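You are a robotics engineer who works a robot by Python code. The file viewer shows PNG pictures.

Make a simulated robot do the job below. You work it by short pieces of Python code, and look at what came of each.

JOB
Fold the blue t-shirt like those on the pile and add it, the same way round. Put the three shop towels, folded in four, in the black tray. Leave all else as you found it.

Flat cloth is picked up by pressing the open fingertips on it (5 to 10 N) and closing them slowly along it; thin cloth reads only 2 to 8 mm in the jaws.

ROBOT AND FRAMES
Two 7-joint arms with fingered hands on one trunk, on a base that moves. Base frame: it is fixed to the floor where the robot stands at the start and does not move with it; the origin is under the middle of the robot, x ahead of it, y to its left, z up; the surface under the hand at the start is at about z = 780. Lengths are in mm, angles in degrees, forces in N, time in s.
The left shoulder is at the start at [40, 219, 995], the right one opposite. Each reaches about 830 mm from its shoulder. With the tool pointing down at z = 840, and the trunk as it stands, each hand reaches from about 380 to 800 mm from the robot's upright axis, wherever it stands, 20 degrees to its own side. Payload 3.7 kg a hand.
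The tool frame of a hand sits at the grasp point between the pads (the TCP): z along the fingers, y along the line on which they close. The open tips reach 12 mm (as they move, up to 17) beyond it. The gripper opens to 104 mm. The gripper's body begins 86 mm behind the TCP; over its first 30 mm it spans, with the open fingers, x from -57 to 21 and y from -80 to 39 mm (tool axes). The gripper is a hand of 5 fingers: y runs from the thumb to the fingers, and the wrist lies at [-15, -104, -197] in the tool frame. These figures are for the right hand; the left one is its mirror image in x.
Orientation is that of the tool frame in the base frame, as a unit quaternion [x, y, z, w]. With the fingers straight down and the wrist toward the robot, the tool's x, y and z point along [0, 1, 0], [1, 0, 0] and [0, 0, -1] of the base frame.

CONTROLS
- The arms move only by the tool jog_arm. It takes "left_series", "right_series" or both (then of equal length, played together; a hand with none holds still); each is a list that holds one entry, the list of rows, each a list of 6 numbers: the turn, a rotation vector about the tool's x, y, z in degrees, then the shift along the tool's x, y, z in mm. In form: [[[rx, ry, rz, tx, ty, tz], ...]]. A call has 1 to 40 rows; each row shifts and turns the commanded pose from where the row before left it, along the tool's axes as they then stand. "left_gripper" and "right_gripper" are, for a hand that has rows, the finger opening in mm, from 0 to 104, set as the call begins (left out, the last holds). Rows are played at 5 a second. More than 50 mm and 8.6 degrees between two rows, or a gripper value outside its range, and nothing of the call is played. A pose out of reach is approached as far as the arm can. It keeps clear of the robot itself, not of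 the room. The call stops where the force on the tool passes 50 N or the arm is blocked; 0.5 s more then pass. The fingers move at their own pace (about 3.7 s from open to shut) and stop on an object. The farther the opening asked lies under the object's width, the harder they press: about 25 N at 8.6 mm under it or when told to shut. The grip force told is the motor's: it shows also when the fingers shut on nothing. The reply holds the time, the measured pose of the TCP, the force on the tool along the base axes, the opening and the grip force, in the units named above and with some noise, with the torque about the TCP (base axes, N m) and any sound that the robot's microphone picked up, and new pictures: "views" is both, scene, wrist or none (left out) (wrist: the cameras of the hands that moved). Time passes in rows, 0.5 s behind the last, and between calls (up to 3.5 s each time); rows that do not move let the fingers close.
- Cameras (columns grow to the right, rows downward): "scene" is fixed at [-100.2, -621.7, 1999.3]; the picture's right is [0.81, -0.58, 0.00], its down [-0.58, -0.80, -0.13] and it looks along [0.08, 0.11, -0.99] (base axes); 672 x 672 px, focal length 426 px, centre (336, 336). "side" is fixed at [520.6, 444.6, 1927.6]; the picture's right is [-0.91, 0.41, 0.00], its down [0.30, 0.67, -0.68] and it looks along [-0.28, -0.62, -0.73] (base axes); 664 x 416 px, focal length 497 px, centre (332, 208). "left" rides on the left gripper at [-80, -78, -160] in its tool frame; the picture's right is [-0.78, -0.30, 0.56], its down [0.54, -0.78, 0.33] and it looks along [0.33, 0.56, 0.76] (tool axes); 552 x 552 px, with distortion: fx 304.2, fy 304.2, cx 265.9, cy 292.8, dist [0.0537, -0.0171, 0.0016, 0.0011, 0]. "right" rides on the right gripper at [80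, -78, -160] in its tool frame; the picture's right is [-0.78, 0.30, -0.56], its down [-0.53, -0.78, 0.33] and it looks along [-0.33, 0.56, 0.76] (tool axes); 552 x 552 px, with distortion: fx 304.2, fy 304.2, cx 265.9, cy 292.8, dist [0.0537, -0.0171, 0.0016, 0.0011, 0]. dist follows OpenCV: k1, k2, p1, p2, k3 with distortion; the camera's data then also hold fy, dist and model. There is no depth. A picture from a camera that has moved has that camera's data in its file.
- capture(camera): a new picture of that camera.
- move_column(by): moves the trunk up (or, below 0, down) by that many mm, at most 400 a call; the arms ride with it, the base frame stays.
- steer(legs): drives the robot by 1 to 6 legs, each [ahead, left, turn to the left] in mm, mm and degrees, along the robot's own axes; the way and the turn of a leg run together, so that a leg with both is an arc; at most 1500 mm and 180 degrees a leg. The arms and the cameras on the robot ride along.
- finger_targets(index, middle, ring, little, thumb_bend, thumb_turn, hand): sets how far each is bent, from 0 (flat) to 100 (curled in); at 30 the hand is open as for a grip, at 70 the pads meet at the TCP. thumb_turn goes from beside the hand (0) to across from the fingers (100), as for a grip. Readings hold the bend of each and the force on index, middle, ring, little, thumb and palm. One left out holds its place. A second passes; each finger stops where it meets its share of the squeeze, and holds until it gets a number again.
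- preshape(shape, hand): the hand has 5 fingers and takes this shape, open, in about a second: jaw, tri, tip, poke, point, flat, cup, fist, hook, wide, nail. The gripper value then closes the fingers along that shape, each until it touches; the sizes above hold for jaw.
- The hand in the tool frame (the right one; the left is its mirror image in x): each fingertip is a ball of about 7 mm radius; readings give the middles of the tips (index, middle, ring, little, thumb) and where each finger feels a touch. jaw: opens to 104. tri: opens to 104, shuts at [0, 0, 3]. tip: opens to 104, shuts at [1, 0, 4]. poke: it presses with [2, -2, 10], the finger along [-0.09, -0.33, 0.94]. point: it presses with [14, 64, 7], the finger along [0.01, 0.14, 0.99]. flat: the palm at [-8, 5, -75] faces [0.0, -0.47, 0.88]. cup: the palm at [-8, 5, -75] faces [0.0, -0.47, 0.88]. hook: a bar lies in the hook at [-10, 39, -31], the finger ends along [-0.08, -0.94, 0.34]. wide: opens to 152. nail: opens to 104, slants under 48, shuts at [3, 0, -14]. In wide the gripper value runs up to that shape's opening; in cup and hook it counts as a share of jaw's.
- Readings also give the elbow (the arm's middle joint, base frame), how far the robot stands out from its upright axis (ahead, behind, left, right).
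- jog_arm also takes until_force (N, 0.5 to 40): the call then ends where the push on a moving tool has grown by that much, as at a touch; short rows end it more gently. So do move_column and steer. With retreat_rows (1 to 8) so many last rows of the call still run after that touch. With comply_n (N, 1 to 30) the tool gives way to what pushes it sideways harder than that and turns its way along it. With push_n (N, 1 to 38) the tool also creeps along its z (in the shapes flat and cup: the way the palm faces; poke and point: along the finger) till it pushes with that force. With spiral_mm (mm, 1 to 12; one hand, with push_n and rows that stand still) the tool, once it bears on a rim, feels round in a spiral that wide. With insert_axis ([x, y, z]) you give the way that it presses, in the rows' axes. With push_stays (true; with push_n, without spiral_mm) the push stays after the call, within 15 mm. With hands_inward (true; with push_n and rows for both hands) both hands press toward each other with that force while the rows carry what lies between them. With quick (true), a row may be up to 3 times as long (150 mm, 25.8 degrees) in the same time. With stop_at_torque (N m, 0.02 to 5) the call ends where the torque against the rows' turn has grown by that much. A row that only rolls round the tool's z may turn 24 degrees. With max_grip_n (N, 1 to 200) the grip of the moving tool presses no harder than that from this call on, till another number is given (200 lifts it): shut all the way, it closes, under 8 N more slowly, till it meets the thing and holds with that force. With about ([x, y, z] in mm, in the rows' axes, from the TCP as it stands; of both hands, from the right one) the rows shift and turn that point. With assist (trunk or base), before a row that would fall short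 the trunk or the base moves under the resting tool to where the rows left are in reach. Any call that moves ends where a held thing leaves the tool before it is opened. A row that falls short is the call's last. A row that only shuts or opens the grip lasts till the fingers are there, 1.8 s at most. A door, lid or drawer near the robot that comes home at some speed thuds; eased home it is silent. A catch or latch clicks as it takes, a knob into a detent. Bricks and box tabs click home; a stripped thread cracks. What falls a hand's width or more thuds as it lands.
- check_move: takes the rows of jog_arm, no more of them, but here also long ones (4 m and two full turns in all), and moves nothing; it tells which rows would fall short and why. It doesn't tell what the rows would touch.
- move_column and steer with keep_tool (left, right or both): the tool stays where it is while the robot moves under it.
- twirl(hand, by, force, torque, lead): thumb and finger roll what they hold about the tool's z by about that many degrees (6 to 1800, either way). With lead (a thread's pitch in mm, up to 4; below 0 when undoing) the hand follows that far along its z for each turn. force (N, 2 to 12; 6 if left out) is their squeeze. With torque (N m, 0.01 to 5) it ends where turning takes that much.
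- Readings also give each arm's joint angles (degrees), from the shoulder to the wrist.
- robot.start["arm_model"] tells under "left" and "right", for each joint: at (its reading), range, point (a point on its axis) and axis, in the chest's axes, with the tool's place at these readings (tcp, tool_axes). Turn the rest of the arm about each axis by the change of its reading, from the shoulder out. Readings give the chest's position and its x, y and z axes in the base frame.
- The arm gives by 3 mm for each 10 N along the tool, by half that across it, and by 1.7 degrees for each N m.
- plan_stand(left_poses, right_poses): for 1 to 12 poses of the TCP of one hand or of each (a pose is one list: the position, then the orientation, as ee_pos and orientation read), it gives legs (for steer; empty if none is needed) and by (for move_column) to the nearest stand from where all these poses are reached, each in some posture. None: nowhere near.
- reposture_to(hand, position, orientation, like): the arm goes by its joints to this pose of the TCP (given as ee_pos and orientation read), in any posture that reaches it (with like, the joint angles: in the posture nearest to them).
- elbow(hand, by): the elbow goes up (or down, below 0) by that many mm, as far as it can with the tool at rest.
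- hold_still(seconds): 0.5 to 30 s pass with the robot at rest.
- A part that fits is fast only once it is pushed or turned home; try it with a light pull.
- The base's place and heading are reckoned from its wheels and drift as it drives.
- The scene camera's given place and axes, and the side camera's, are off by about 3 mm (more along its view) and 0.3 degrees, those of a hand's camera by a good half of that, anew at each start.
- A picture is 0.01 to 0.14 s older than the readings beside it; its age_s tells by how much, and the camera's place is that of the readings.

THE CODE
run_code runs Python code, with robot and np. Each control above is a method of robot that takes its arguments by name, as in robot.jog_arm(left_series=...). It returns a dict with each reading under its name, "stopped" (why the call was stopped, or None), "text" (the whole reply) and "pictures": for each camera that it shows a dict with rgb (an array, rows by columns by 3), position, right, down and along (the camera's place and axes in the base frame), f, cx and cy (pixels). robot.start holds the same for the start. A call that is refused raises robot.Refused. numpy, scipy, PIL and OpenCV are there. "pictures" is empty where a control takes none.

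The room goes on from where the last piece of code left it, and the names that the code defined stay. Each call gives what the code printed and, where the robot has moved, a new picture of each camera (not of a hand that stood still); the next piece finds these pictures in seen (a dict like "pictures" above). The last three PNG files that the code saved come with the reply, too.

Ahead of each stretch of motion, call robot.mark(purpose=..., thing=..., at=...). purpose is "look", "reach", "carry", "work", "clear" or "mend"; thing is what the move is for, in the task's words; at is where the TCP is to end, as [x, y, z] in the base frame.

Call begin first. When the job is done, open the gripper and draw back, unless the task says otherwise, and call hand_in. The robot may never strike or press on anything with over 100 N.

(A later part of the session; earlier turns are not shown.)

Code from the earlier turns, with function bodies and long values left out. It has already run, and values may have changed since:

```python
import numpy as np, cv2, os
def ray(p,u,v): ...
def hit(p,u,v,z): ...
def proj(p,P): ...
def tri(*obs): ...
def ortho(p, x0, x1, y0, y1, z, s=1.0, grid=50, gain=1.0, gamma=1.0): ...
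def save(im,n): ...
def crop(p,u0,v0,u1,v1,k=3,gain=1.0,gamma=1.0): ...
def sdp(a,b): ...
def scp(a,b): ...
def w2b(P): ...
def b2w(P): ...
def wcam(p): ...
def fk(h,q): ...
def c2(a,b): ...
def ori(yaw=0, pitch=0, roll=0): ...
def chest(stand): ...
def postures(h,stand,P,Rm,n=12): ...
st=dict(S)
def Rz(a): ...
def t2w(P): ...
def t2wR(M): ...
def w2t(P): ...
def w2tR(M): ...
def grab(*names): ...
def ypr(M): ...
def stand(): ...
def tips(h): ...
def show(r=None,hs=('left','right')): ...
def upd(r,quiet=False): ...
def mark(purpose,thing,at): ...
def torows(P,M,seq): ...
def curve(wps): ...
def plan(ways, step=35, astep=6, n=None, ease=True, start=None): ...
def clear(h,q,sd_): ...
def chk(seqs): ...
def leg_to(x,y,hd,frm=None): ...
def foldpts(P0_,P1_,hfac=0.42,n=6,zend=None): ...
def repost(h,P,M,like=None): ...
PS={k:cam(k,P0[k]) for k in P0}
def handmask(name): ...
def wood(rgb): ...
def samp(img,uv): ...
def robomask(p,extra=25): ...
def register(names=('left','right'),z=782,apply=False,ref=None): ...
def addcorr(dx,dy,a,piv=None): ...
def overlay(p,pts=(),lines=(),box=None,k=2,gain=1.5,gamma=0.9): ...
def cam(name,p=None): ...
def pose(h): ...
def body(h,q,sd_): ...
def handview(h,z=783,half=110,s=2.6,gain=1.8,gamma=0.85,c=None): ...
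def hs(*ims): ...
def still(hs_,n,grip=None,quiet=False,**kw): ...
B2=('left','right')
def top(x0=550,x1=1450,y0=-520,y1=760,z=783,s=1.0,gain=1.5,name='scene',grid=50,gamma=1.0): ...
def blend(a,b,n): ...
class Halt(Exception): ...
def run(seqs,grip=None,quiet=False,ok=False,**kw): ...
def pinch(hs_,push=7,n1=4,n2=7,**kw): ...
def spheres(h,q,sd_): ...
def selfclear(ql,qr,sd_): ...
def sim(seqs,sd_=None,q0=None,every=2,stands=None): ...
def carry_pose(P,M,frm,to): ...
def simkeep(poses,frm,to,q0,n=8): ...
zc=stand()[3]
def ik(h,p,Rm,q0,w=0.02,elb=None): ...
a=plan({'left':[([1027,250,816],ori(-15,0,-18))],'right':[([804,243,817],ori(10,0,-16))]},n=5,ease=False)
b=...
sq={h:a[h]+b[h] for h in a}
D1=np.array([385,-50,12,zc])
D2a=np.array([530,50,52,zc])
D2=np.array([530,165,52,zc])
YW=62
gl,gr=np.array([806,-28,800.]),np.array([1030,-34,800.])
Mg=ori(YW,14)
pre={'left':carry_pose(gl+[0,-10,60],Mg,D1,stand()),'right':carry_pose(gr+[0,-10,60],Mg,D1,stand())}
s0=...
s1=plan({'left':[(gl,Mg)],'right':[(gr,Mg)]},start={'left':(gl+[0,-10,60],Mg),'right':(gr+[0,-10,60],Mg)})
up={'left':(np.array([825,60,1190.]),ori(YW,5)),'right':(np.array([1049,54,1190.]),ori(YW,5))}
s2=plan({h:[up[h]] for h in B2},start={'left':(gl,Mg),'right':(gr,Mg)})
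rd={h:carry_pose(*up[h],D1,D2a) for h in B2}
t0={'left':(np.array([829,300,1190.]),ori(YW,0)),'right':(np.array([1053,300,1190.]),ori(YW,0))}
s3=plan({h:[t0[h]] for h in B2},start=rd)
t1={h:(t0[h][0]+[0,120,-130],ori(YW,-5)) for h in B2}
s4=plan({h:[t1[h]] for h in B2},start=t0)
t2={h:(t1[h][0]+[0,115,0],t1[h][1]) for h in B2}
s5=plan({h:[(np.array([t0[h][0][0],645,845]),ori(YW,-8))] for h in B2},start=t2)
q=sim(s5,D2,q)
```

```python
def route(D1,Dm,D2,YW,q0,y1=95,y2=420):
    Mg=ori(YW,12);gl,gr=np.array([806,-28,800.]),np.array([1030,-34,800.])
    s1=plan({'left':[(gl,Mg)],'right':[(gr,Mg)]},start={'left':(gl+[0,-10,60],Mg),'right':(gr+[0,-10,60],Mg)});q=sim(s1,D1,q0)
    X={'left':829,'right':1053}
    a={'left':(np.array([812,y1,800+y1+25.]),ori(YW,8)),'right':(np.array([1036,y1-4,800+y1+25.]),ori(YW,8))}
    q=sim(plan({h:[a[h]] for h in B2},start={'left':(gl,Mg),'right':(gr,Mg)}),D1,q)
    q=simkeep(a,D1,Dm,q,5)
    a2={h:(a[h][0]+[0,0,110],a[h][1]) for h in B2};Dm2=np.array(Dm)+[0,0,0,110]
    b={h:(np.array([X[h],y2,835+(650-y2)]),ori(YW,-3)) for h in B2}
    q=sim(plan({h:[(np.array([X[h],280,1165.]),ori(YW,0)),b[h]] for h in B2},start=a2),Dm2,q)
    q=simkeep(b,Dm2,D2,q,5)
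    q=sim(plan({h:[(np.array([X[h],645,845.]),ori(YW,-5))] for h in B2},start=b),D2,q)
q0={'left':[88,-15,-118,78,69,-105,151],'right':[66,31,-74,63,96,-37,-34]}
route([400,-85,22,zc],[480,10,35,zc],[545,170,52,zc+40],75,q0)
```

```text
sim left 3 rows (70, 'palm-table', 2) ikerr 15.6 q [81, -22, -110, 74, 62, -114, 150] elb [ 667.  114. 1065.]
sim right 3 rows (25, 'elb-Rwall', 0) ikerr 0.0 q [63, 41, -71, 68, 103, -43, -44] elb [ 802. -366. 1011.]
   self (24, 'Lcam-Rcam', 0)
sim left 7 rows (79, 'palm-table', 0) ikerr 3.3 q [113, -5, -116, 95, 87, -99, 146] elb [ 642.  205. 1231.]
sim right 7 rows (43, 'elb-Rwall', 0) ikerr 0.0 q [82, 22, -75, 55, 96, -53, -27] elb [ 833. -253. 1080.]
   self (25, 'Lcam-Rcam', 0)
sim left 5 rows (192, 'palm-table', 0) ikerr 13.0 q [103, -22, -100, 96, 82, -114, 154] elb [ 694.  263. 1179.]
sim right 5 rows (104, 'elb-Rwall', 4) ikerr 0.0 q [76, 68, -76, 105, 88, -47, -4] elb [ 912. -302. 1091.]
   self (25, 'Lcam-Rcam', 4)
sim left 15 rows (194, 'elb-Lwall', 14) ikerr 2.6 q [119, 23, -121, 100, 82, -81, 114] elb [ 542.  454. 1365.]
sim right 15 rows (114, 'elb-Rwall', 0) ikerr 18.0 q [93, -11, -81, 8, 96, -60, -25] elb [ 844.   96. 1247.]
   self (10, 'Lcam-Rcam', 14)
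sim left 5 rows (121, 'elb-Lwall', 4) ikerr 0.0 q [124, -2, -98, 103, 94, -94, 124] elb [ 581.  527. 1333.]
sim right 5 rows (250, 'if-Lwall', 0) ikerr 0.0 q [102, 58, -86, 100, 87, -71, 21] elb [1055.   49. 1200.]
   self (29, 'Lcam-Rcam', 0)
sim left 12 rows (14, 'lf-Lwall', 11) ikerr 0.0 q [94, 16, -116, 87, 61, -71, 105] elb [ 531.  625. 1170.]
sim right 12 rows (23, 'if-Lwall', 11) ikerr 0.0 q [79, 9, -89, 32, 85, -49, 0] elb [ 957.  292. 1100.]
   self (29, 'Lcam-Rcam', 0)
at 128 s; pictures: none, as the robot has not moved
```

```python
def route(D1,Dm,D2,YL,YR,q0,y1=95,y2=380,dz=100):
    Y={'left':YL,'right':YR};g={'left':np.array([806,-28,800.]),'right':np.array([1030,-34,800.])}
    s1=plan({h:[(g[h],ori(Y[h],12))] for h in B2},start={h:(g[h]+[0,-10,60],ori(Y[h],12)) for h in B2});q=sim(s1,D1,q0)
    X={'left':829,'right':1053}
    a={h:(g[h]+[6,y1+30,y1+25.],ori(Y[h],8)) for h in B2}
    q=sim(plan({h:[a[h]] for h in B2},start={h:(g[h],ori(Y[h],12)) for h in B2}),D1,q)
    q=simkeep(a,D1,Dm,q,5)
    a2={h:(a[h][0]+[0,0,dz],a[h][1]) for h in B2};Dm2=np.array(Dm)+[0,0,0,dz]
    b={h:(np.array([X[h],y2,835+(650-y2)]),ori(Y[h],0)) for h in B2}
    q=sim(plan({h:[(np.array([X[h],280,1165.]),ori(Y[h],3)),b[h]] for h in B2},start=a2),Dm2,q)
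    q=simkeep(b,Dm2,D2,q,5)
    q=sim(plan({h:[(np.array([X[h],635,845.]),ori(Y[h],0))] for h in B2},start=b),D2,q)
route([385,-70,15,zc],[470,30,32,zc],[550,175,52,zc+100],50,56,q0)
```

```text
sim left 3 rows (70, 'palm-table', 2) ikerr 0.0 q [88, -15, -116, 89, 58, -104, 143] elb [ 683.  135. 1099.]
sim right 3 rows (32, 'elb-Rwall', 0) ikerr 0.0 q [67, 34, -77, 70, 81, -34, -12] elb [ 766. -360. 1015.]
   self (60, 'Lcam-Rfore', 0)
sim left 7 rows (79, 'palm-table', 0) ikerr 0.0 q [113, 8, -116, 111, 71, -94, 136] elb [ 644.  258. 1231.]
sim right 7 rows (51, 'elb-Rwall', 0) ikerr 0.0 q [83, 14, -78, 54, 80, -49, -2] elb [ 794. -242. 1083.]
   self (61, 'Lcam-Rfore', 0)
sim left 5 rows (192, 'palm-table', 0) ikerr 0.1 q [112, -21, -104, 105, 77, -100, 142] elb [ 685.  271. 1222.]
sim right 5 rows (110, 'elb-Rwall', 4) ikerr 0.0 q [77, 66, -77, 110, 67, -51, 26] elb [ 890. -296. 1090.]
   self (37, 'Lwr-chest', 4)
sim left 13 rows (162, 'elb-Lwall', 12) ikerr 0.0 q [120, 29, -110, 111, 76, -82, 99] elb [ 525.  489. 1355.]
sim right 13 rows (120, 'elb-Rwall', 0) ikerr 0.0 q [95, 4, -81, 40, 78, -64, 13] elb [ 887.   34. 1252.]
   self (44, 'Lwr-chest', 0)
sim left 5 rows (103, 'elb-Lwall', 4) ikerr 0.0 q [117, -1, -92, 115, 79, -92, 114] elb [ 594.  550. 1360.]
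sim right 5 rows (289, 'lf-Fwall', 0) ikerr 0.0 q [96, 67, -80, 116, 72, -76, 47] elb [1057.   11. 1237.]
   self (40, 'Lwr-head', 4)
sim left 13 rows (15, 'lf-Lwall', 12) ikerr 0.0 q [86, 21, -118, 93, 41, -56, 95] elb [ 507.  640. 1187.]
sim right 13 rows (38, 'if-Lwall', 12) ikerr 0.0 q [72, 15, -90, 48, 54, -45, 44] elb [ 976.  269. 1122.]
   self (47, 'Lwr-head', 0)
at 128 s; pictures: none, as the robot has not moved
```

```python
D1=np.array([385,-62,15,zc]);YH={'left':50,'right':56}
g={'left':np.array([806,-28,800.]),'right':np.array([1030,-34,800.])}
pre={h:carry_pose(g[h]+[0,-10,60],ori(YH[h],12),D1,stand()) for h in B2}
s0=plan({'left':[([1020,250,900],ori(0)),([930,170,900],ori(15,5)),pre['left']],'right':[([840,60,900],ori(15)),([965,-100,890],ori(22,5)),pre['right']]},step=42,astep=7);q=sim(s0);chk(s0)
mark('reach','blue t-shirt',g['right'])
run(s0,{'left':36,'right':36})
print(clear('right',st['right_joint angles'],D1))
assert clear('right',st['right_joint angles'],D1)[0]>10
r=upd(robot.steer(legs=[leg_to(*D1[:3])]))
grab('left','right','scene');register()
save(hs(handview('left',790,110,c=[830,-10],gain=2.4),handview('right',790,110,c=[1010,-10],gain=2.8)),'c')
```

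```text
sim left 19 rows (131, 'palm-table', 18) ikerr 0.1 q [99, -18, -113, 90, 69, -103, 143] elb [ 765.  159. 1156.]
sim right 19 rows (58, 'elb-Rwall', 10) ikerr 0.0 q [74, 40, -81, 77, 84, -38, -7] elb [ 651. -339. 1054.]
   self (46, 'Lcam-Rcam', 14)
check: every row is in reach
t 132.6 stand [ 420.4  100.5   -7.9 1118.3] out [700.0, 370.0, 280.0, 480.0] 
left [816.9 -40.7 861.8] ypr [27.  12.  -0.1] F [ 0.3 -0.   0.3] w 34.4 g 0.1 ff [0.1, 0.0, 0.1, 0.0, 0.0, 0.0] elb [ 778.  179. 1095.] q [86, -14, -103, 91, 54, -116, 137]
right [1021.5 -134.   859.8] ypr [32.9 11.9  0. ] F [-0.3  0.1  0. ] w 37.0 g 0.1 ff [0.2, 0.0, 0.0, 0.0, 0.1, 0.0] elb [ 648. -338. 1045.] q [72, 39, -77, 78, 81, -40, -6]
(27, 'elb-Rwall')
t 134.7 stand [ 384.7  -60.1   15.1 1118.3] out [700.0, 370.0, 280.0, 480.0] 
left [806.1 -37.5 862. ] ypr [50.3 12.1 -0.1] F [ 0.4  0.6 -0.2] w 34.4 g 0.1 ff [0.0, 0.1, 0.1, 0.0, 0.1, 0.0] elb [ 683.  149. 1095.] q [86, -14, -103, 91, 54, -116, 137]
right [1026.6  -40.1  859.8] ypr [56.4 12.   0.2] F [-0.5  0.  -0.2] w 37.0 g 0.1 ff [0.0, 0.0, 0.0, 0.0, 0.0, 0.0] elb [ 768. -376. 1045.] q [72, 39, -77, 78, 82, -40, -7]
left dx,dy,deg [-17.54  -3.57  -0.14] cost 0.11 -> 0.0611 shift at hand [-17.5  -4.6   0. ]
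right dx,dy,deg [1.48 0.25 0.03] cost 0.012 -> 0.0115 shift at hand [1.5 0.6 0. ]
both dx,dy,deg [-5.96 -2.68 -0.05] cost 0.122 -> 0.1121 shift at hand [-5.9 -3.2  0. ]
at 135 s; pictures: scene, right, left, side, c.png
```

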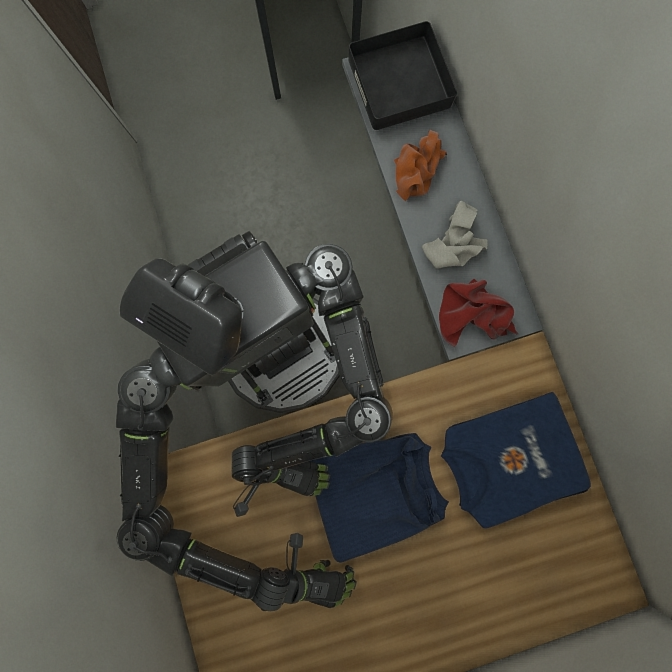

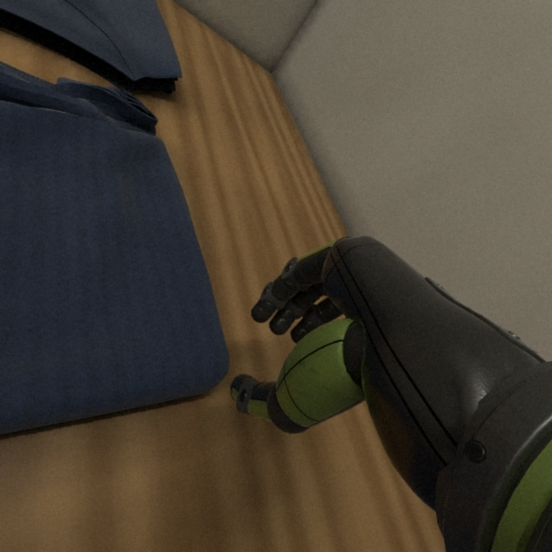

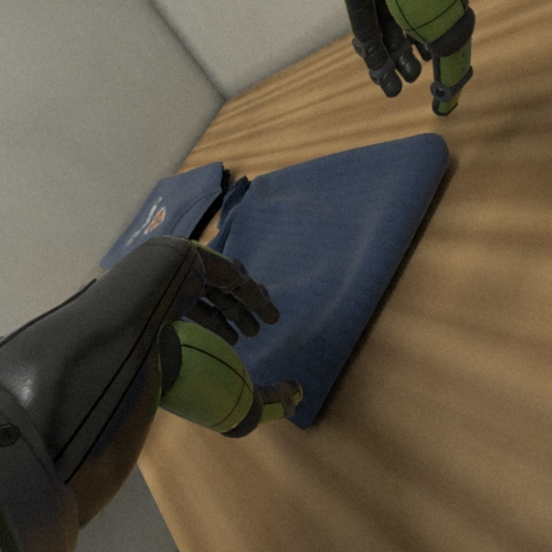

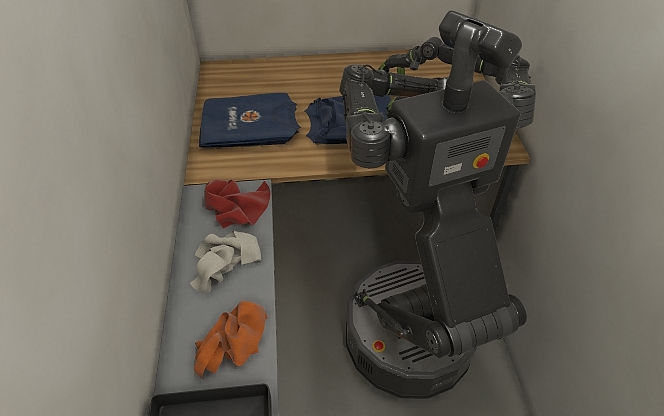

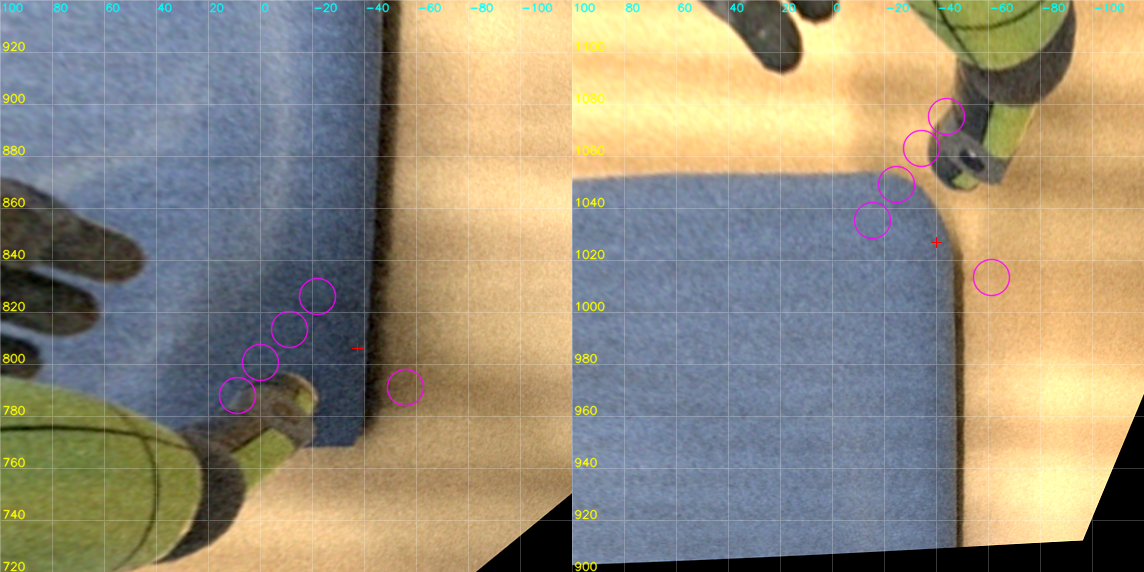

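```python
save(top(680,1150,-200,450,z=790,s=1.8,gain=1.9),'a')
sq=plan({'left':[([797,-35,806],ori(50,12))],'right':[([1018,-36,806],ori(56,12))]},step=20)
sim(sq);chk(sq);run(sq,quiet=True)
r=pinch(B2,8,n2=8)
mark('carry','blue t-shirt',[941,635,845])
pl,pr=pose('left')[0],pose('right')[0]
sq=plan({'left':[(pl+[0,5,22],ori(50,12)),(pl+[2,35,62],ori(50,11))],'right':[(pr+[0,5,22],ori(56,12)),(pr+[3,35,62],ori(56,11))]},step=16)
r=run(sq)
```

```text
sim left 5 rows (76, 'palm-table', 4) ikerr 0.1 q [88, -18, -116, 88, 60, -105, 144] elb [ 681.  130. 1101.]
sim right 5 rows (31, 'elb-Rwall', 0) ikerr 0.0 q [67, 38, -78, 75, 79, -34, -8] elb [ 761. -369. 1021.]
   self (56, 'Lcam-Rfore', 0)
check: every row is in reach
  > left_touch: [-, -, -, -, [-3.7, -29.2, 11.7]]
  > right_touch: [-, -, -, -, [2.8, -30.0, 12.4]]
t 141.1 stand [ 384.8  -60.2   15.1 1118.1] out [680.0, 370.0, 280.0, 470.0] 
left [799.8 -32.5 796.3] ypr [49.8 12.4 -0.2] F [ 1.8 -0.5  8.9] w 0.0 g 24.8 ff [0.1, 0.1, 0.1, 0.0, 0.0, 0.0] elb [ 675.  151. 1041.] q [76, -13, -107, 88, 44, -114, 137]
right [1020.5  -31.5  794.5] ypr [55.9 12.6 -0.1] F [-0.2 -0.8  7.8] w 0.0 g 25.5 ff [0.0, 0.0, 0.1, 0.1, 0.0, 0.0] elb [ 763. -365. 1013.] q [66, 37, -78, 74, 78, -32, -8]
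t 143.3 stand [ 384.8  -60.2   15.1 1118.1] out [690.0, 370.0, 280.0, 450.0] 
left [802.1   3.3 855. ] ypr [50.2 10.5 -0.1] F [1.2 0.4 0.1] w 0.0 g 24.6 ff [0.0, 0.1, 0.0, 0.1, 0.0, 0.0] elb [ 681.  194. 1089.] q [85, -6, -102, 99, 52, -116, 136]
right [1023.2    2.8  851.3] ypr [56.  10.2  0.1] F [-1.6 -0.1 -0.4] w 0.0 g 24.9 ff [0.0, 0.1, 0.0, 0.1, 0.0, 0.0] elb [ 779. -340. 1041.] q [73, 32, -78, 74, 76, -41, -1]
at 143 s; pictures: scene, right, left, side, a.png
```

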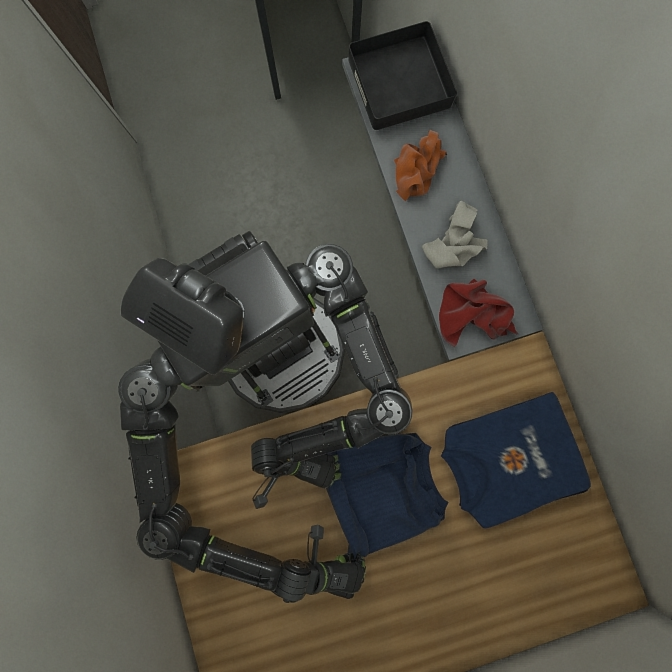

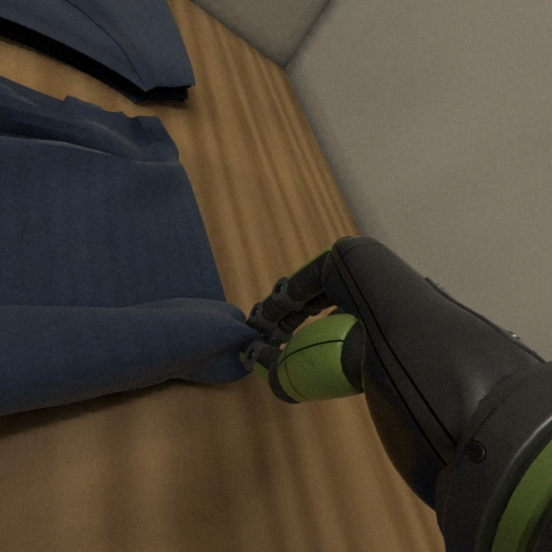

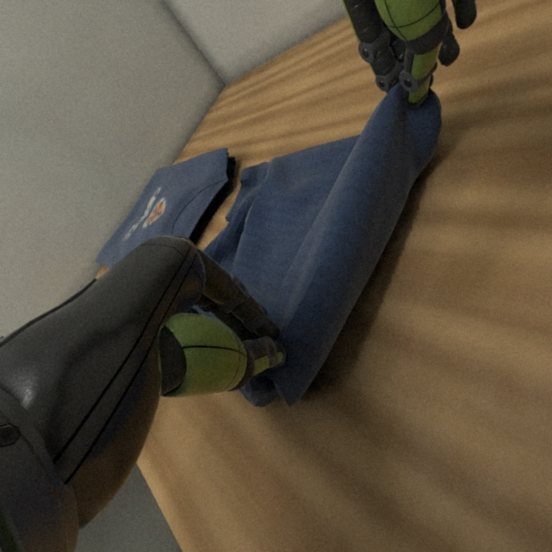

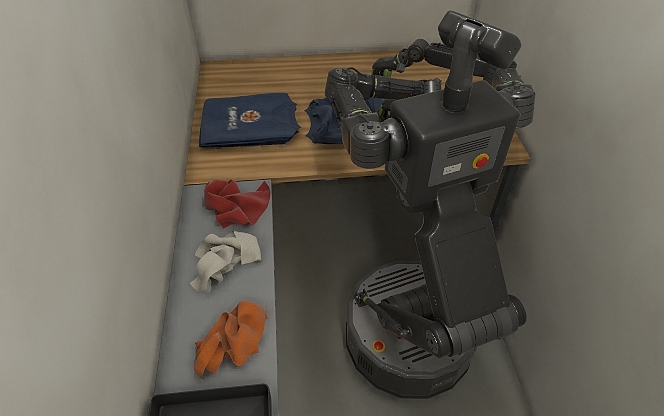

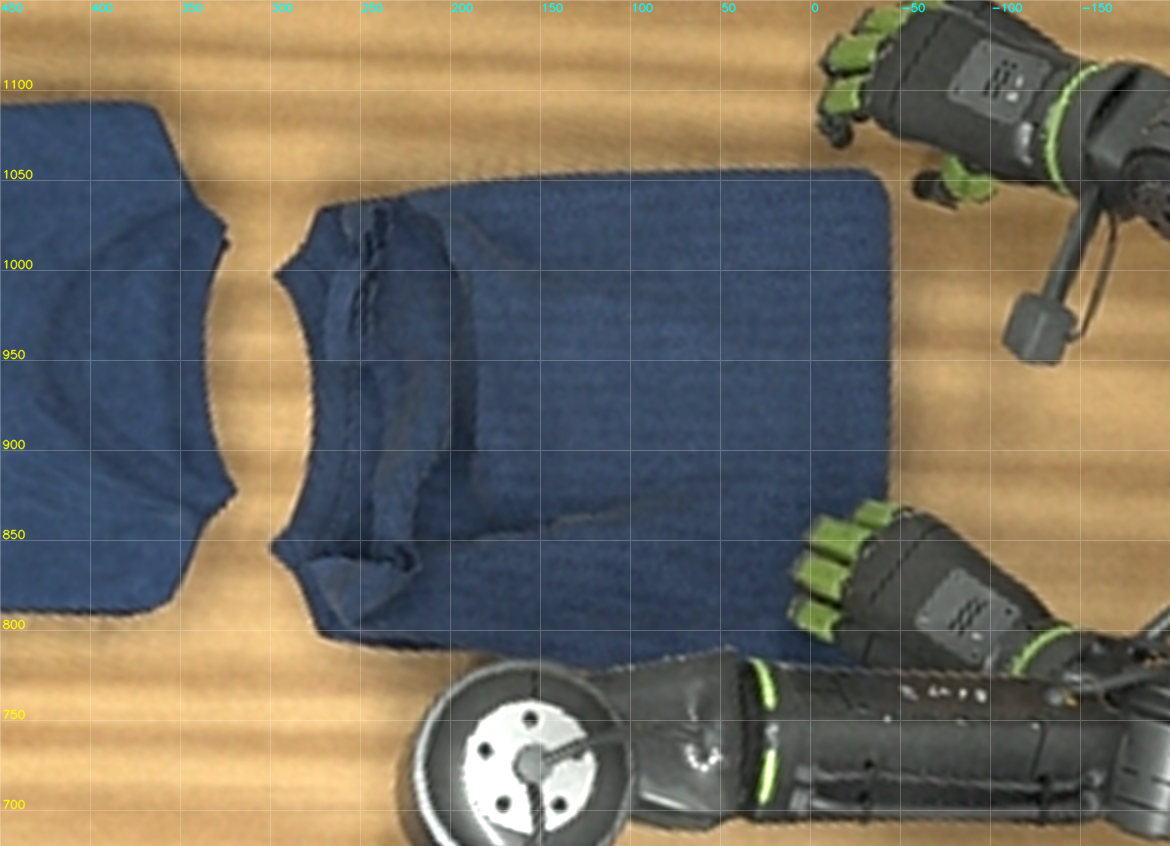

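```python
sq=plan({'left':[([808,90,930],ori(50,8))],'right':[([1029,90,928],ori(56,8))]},step=26);sim(sq);chk(sq);run(sq,quiet=True)
Dm=np.array([445,40,28,zc])
simkeep({h:pose(h) for h in B2},stand(),Dm,None,5)
r=upd(robot.steer(legs=[leg_to(*Dm[:3])],keep_tool='both'))
assert not r['stopped']
r=upd(robot.move_column(by=100))
```

```text
sim left 7 rows (131, 'palm-table', 0) ikerr 0.0 q [114, 6, -115, 110, 74, -94, 136] elb [ 645.  254. 1239.]
sim right 7 rows (73, 'elb-Rwall', 0) ikerr 0.0 q [83, 17, -77, 59, 79, -50, 0] elb [ 796. -250. 1085.]
   self (59, 'Lcam-Rfore', 0)
check: every row is in reach
sim left 5 rows (202, 'palm-table', 0) ikerr 0.1 q [113, -21, -104, 100, 79, -100, 140] elb [ 674.  264. 1228.]
sim right 5 rows (119, 'elb-Rwall', 4) ikerr 0.0 q [78, 60, -76, 103, 72, -51, 18] elb [ 859. -286. 1087.]
   self (57, 'Lwr-chest', 4)
t 153.1 stand [ 446.5   39.5   27.8 1119.1] out [600.0, 370.0, 280.0, 560.0] 
left [809.8  86.9 929.6] ypr [49.5  8.3  0.4] F [ 1.1  0.4 -0.1] w 0.0 g 25.3 ff [0.0, 0.0, 0.1, 0.0, 0.0, 0.0] elb [ 689.  277. 1191.] q [105, -19, -100, 101, 72, -108, 138]
right [1032.1   86.3  927.5] ypr [56.1  8.2 -0.1] F [-1.4 -0.1 -0.6] w 0.0 g 25.0 ff [0.0, 0.1, 0.0, 0.0, 0.0, 0.1] elb [ 861. -291. 1086.] q [77, 60, -75, 104, 71, -52, 19]
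t 155.1 stand [ 446.4   39.4   27.8 1219.3] out [600.0, 300.0, 280.0, 560.0] 
left [ 810.    86.7 1029.4] ypr [49.5  8.3  0.4] F [ 1.5 -0.  -0.3] w 0.0 g 24.9 ff [0.0, 0.1, 0.1, 0.0, 0.0, 0.1] elb [ 689.  277. 1291.] q [104, -19, -100, 102, 72, -109, 139]
right [1032.4   86.1 1026.6] ypr [56.1  8.1 -0.2] F [-1.4 -0.3 -0.2] w 0.0 g 24.6 ff [0.0, 0.0, 0.0, 0.0, 0.0, 0.0] elb [ 860. -291. 1185.] q [77, 60, -75, 104, 71, -52, 19]
at 155 s; pictures: scene, right, left, side
```

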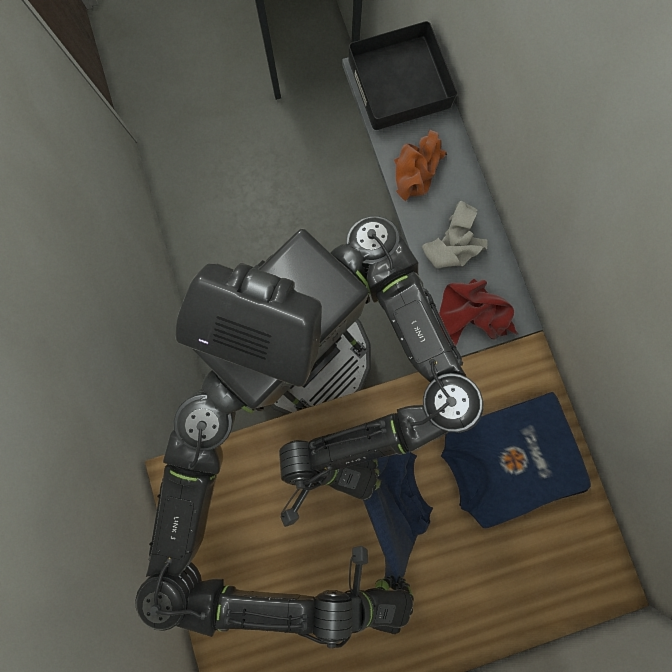

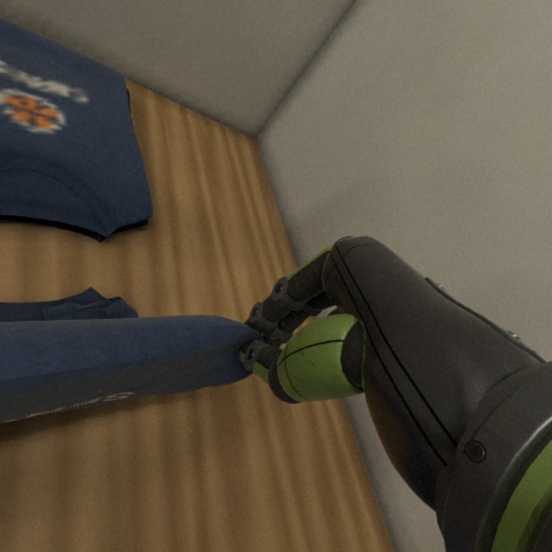

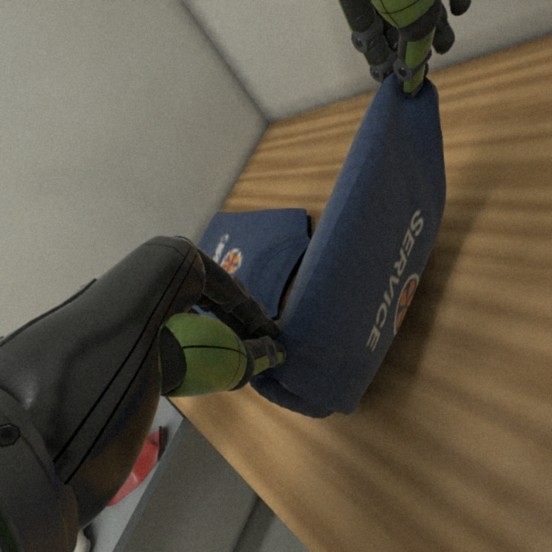

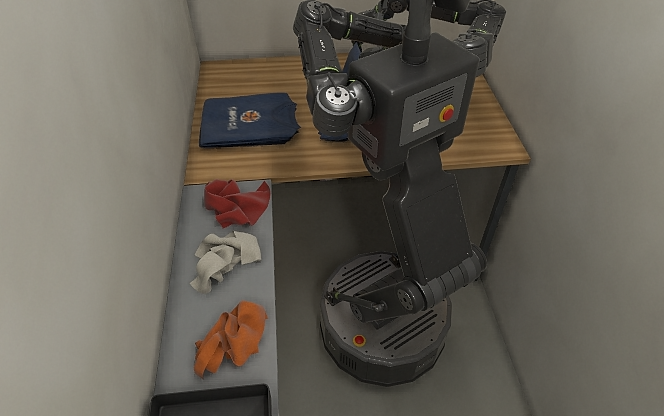

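```python
sq=plan({'left':[([822,160,1130],ori(50,5)),([829,235,1185],ori(50,3))],'right':[([1044,160,1128],ori(56,5)),([1051,235,1183],ori(56,3))]},step=26);sim(sq);chk(sq);run(sq)
grab('left','right','scene','side')
save(hs(crop(cam('side'),230,40,430,200,3,1.8,0.9),crop(cam('scene'),340,400,540,620,3,1.8,0.9)),'a')
```

```text
sim left 11 rows (256, 'elb-Lwall', 10) ikerr 0.1 q [131, 9, -102, 103, 91, -93, 111] elb [ 578.  394. 1423.]
sim right 11 rows (120, 'elb-Rwall', 0) ikerr 0.0 q [98, 27, -73, 68, 80, -73, 14] elb [ 896. -110. 1268.]
   self (60, 'Lwr-head', 2)
check: every row is in reach
t 158.2 stand [ 446.3   39.4   27.7 1219.7] out [680.0, 300.0, 310.0, 420.0] 
left [ 829.   236.1 1185.4] ypr [49.8  2.9  0.1] F [ 0.9 -0.  -0.4] w 0.0 g 24.9 ff [0.0, 0.0, 0.0, 0.1, 0.0, 0.0] elb [ 592.  408. 1398.] q [125, 11, -95, 105, 86, -100, 112]
right [1049.9  235.1 1184.6] ypr [55.8  3.2  0.1] F [-1.8  0.  -0.5] w 0.0 g 25.0 ff [0.0, 0.1, 0.0, 0.1, 0.0, 0.1] elb [ 898. -113. 1266.] q [98, 27, -72, 70, 78, -74, 16]
at 159 s; pictures: scene, right, left, side, a.png
```

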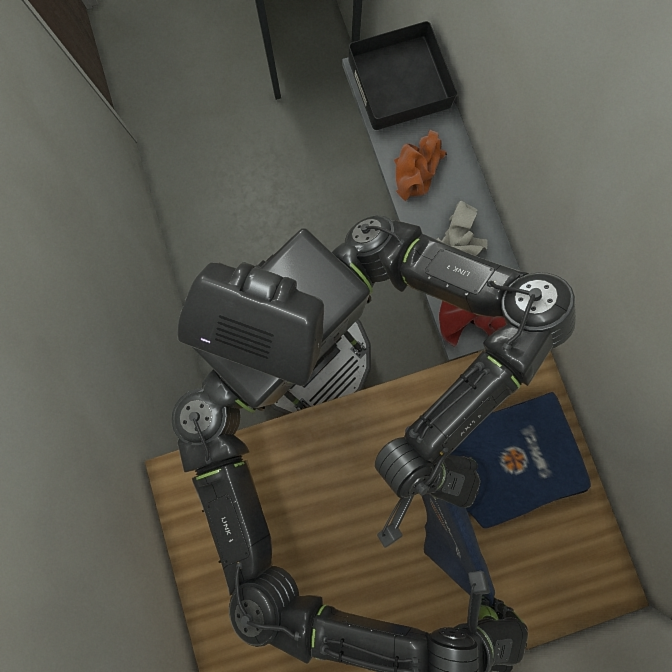

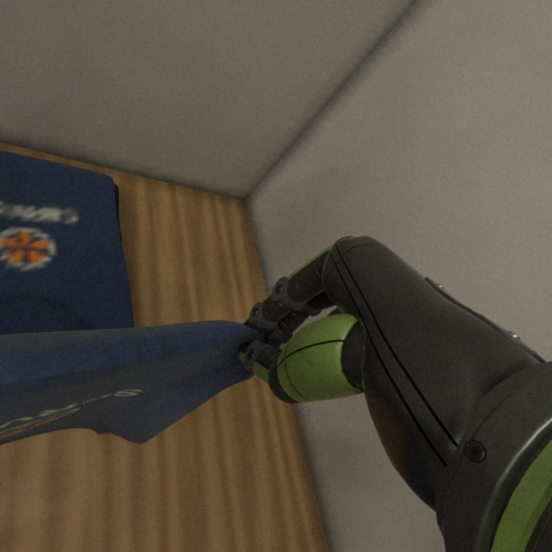

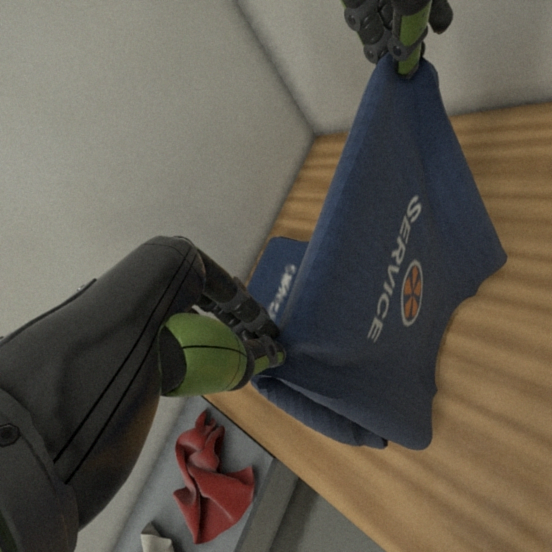

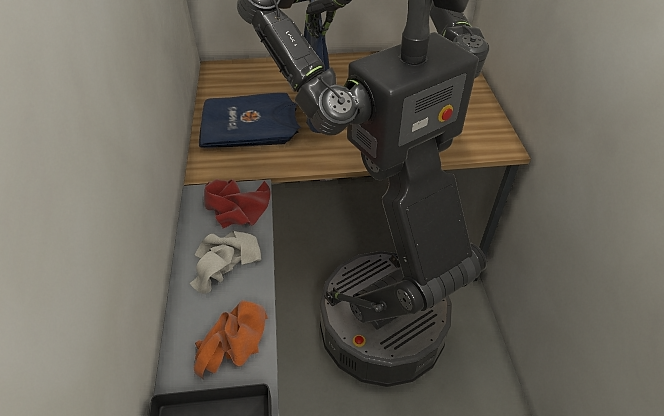

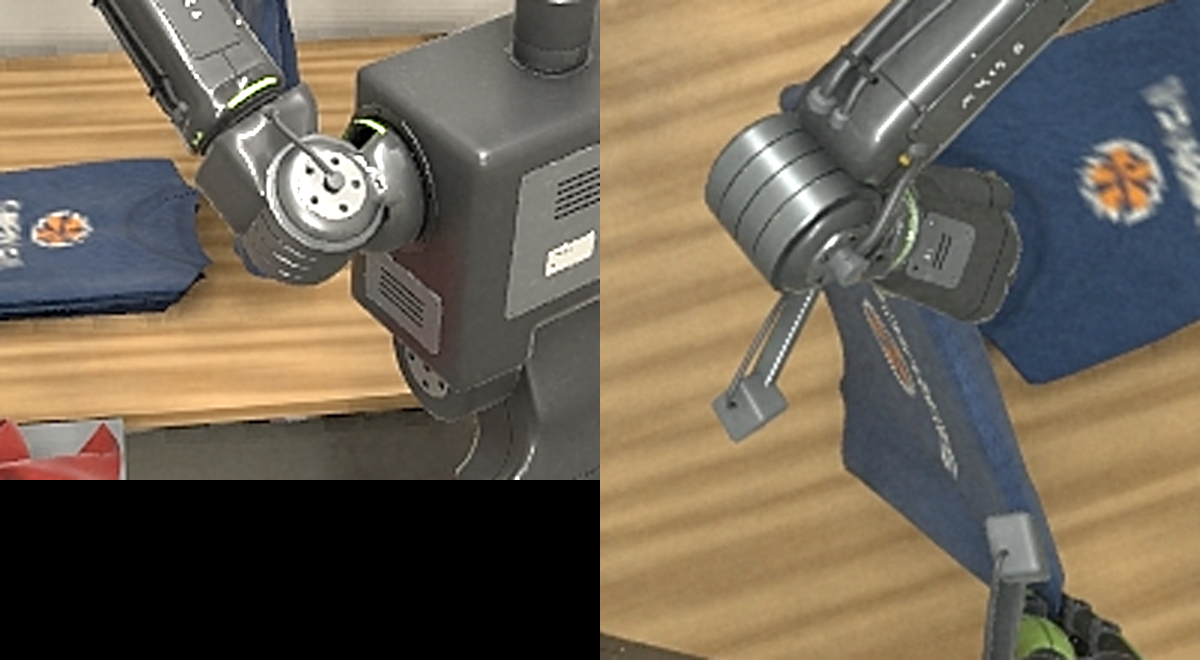

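```python
cl,cr,cs=cam('left'),cam('right'),cam('scene')
print('far shoulder',tri((cl,506,259),(cr,141,442),(cs,421.7,555.7)))
print('far collar tip',tri((cl,474,293),(cr,103,435),(cs,420,528)))
print('logo',tri((cl,412,293),(cs,436,517)))
print('near shoulder',[hit(cl,428,449,z).round() for z in(830,850,870)])
print('pile logo',hit(cs,514,460,818).round(),hit(cr,27,248,818).round(),hit(cs,514,460,810).round(),hit(cr,27,248,810).round())
save(ortho(PS['scene'],740,1150,270,740,818,2.2,50,1.9),'a')
```

```text
far shoulder (array([1064.3,  182.2,  873.8]), [2.9, 7.9, 10.4])
far collar tip (array([1020.4,  204.2,  839.4]), [4.1, 3.2, 7.1])
logo (array([ 937.9,  219.9, 1039.2]), [4.3, 4.3])
near shoulder [array([791., 197., 830.]), array([793., 194., 850.]), array([795., 191., 870.])]
pile logo [942. 498. 818.] [936. 494. 818.] [944. 501. 810.] [936. 498. 810.]
at 159 s; pictures: a.png
```

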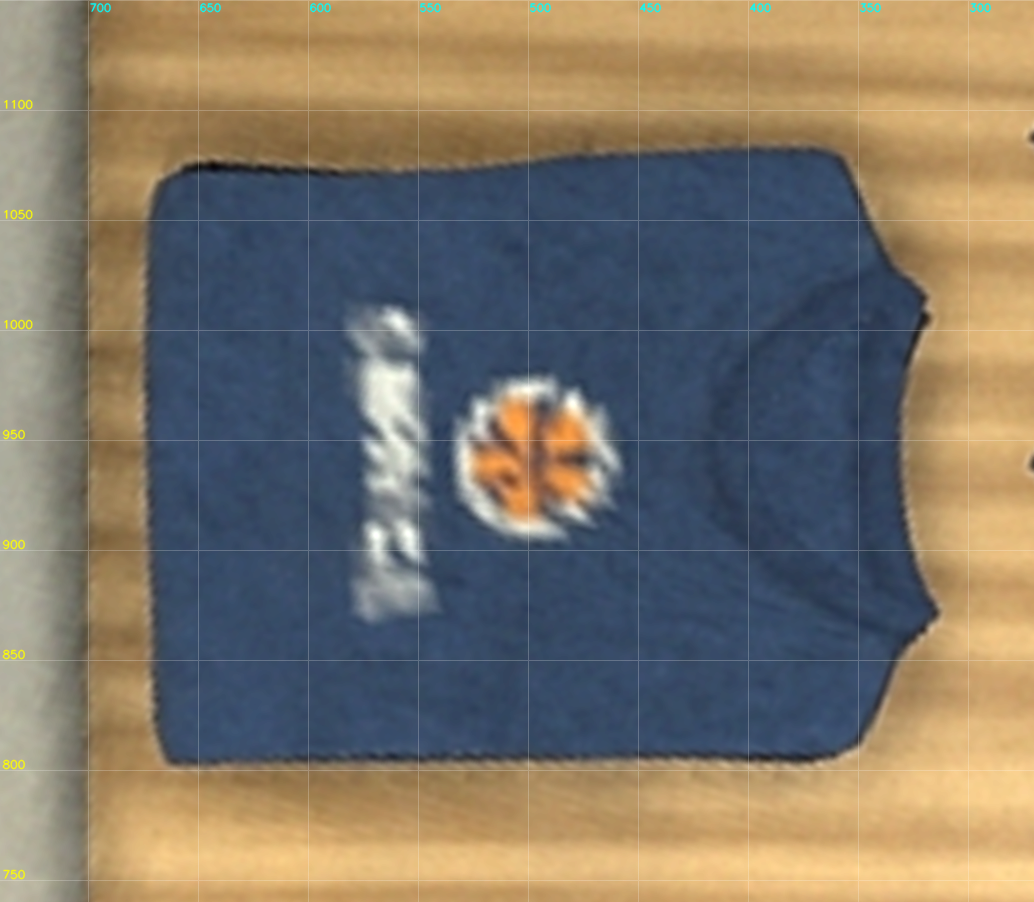

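```python
XL,XR=828,1050
sq=plan({'left':[([XL,300,1152],ori(50,3)),([XL,392,1082],ori(50,3))],'right':[([XR,298,1151],ori(56,3)),([XR,390,1081],ori(56,3))]},step=18);q=sim(sq);chk(sq)
D2=np.array([540,165,52,stand()[3]])
b={h:sq[h][-1] for h in B2}
q=simkeep(b,stand(),D2,q,5)
sim(plan({'left':[([XL,652,843],ori(54,10))],'right':[([XR,652,843],ori(58,10))]},start=b),D2,q)
run(sq)
```

```text
sim left 13 rows (151, 'elb-Lwall', 12) ikerr 0.0 q [120, 31, -115, 112, 70, -80, 105] elb [ 530.  500. 1351.]
sim right 13 rows (265, 'sh-Rwall', 0) ikerr 0.1 q [94, -6, -84, 25, 85, -56, 3] elb [ 835.   58. 1244.]
   self (64, 'Lcam-Rfore', 12)
check: every row is in reach
sim left 5 rows (101, 'elb-Lwall', 4) ikerr 0.0 q [112, 0, -95, 116, 71, -92, 115] elb [ 587.  553. 1337.]
sim right 5 rows (285, 'if-Lwall', 0) ikerr 0.0 q [97, 66, -89, 116, 66, -69, 51] elb [1048.    7. 1241.]
   self (54, 'Lwr-head', 4)
sim left 13 rows (6, 'lf-Lwall', 12) ikerr 0.0 q [84, 21, -120, 92, 27, -60, 107] elb [ 500.  627. 1176.]
sim right 13 rows (27, 'if-Lwall', 12) ikerr 0.0 q [71, 13, -95, 46, 44, -34, 55] elb [ 960.  263. 1119.]
   self (63, 'Lwr-head', 0)
t 166.3 stand [ 446.4   39.4   27.7 1220.2] out [760.0, 300.0, 450.0, 280.0] 
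left [ 827.2  393.1 1081.4] ypr [50.1  3.  -0.3] F [ 1.8  0.4 -0.3] w 0.0 g 25.4 ff [0.0, 0.0, 0.0, 0.0, 0.0, 0.1] elb [ 530.  511. 1328.] q [114, 34, -108, 114, 67, -86, 104]
right [1050.3  392.5 1080.6] ypr [56.4  3.2 -0. ] F [-2.3 -0.1 -0.6] w 0.0 g 24.5 ff [0.0, 0.1, 0.1, 0.0, 0.0, 0.0] elb [ 841.   50. 1241.] q [93, -5, -80, 28, 80, -57, 5]
at 166 s; pictures: scene, right, left, side
```

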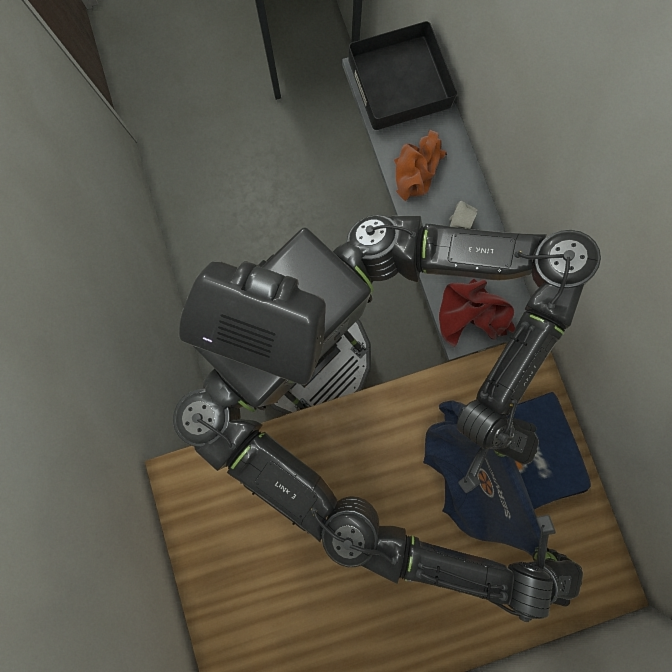

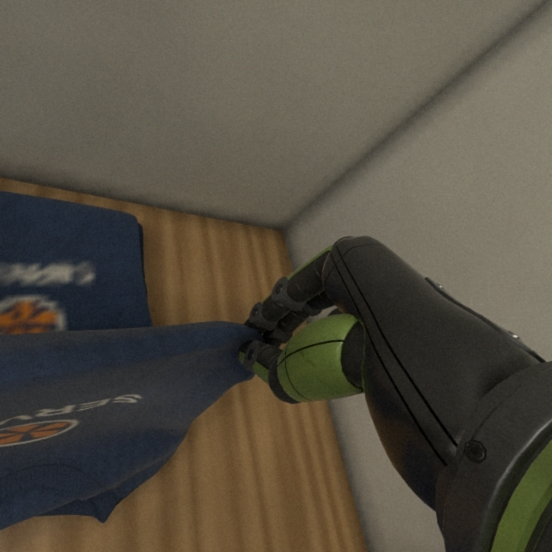

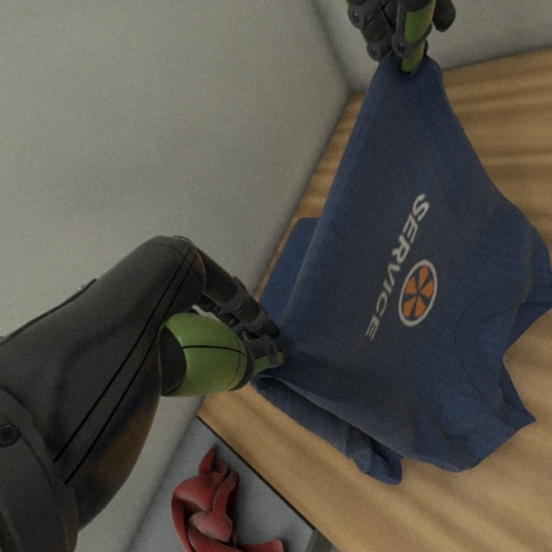

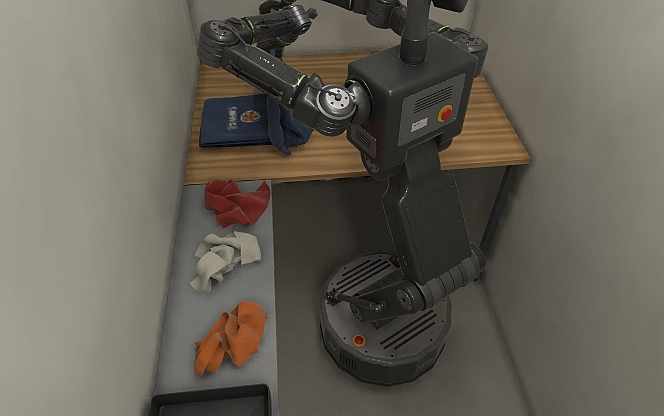

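```python
grab('left','right','scene','side')
save(hs(crop(cam('side'),220,60,340,180,5,1.9,0.85),crop(cam('scene'),400,380,560,560,4,2.0,0.85)),'a')
save(crop(cam('left'),230,280,552,520,3,2.4,0.85),'b')
cl,cr,cs,cd=cam('left'),cam('right'),cam('scene'),cam('side')
print('near tip',tri((cl,535,421),(cs,424,461)),'corner',tri((cl,398,482),(cs,440,405),(cd,289,155)))
```

```text
near tip (array([873.4, 267.5, 806.3]), [0.6, 0.6]) corner (array([745.7, 363.1, 784.1]), [1.8, 1.8, 0.4])
at 167 s; pictures: a.png, b.png
```

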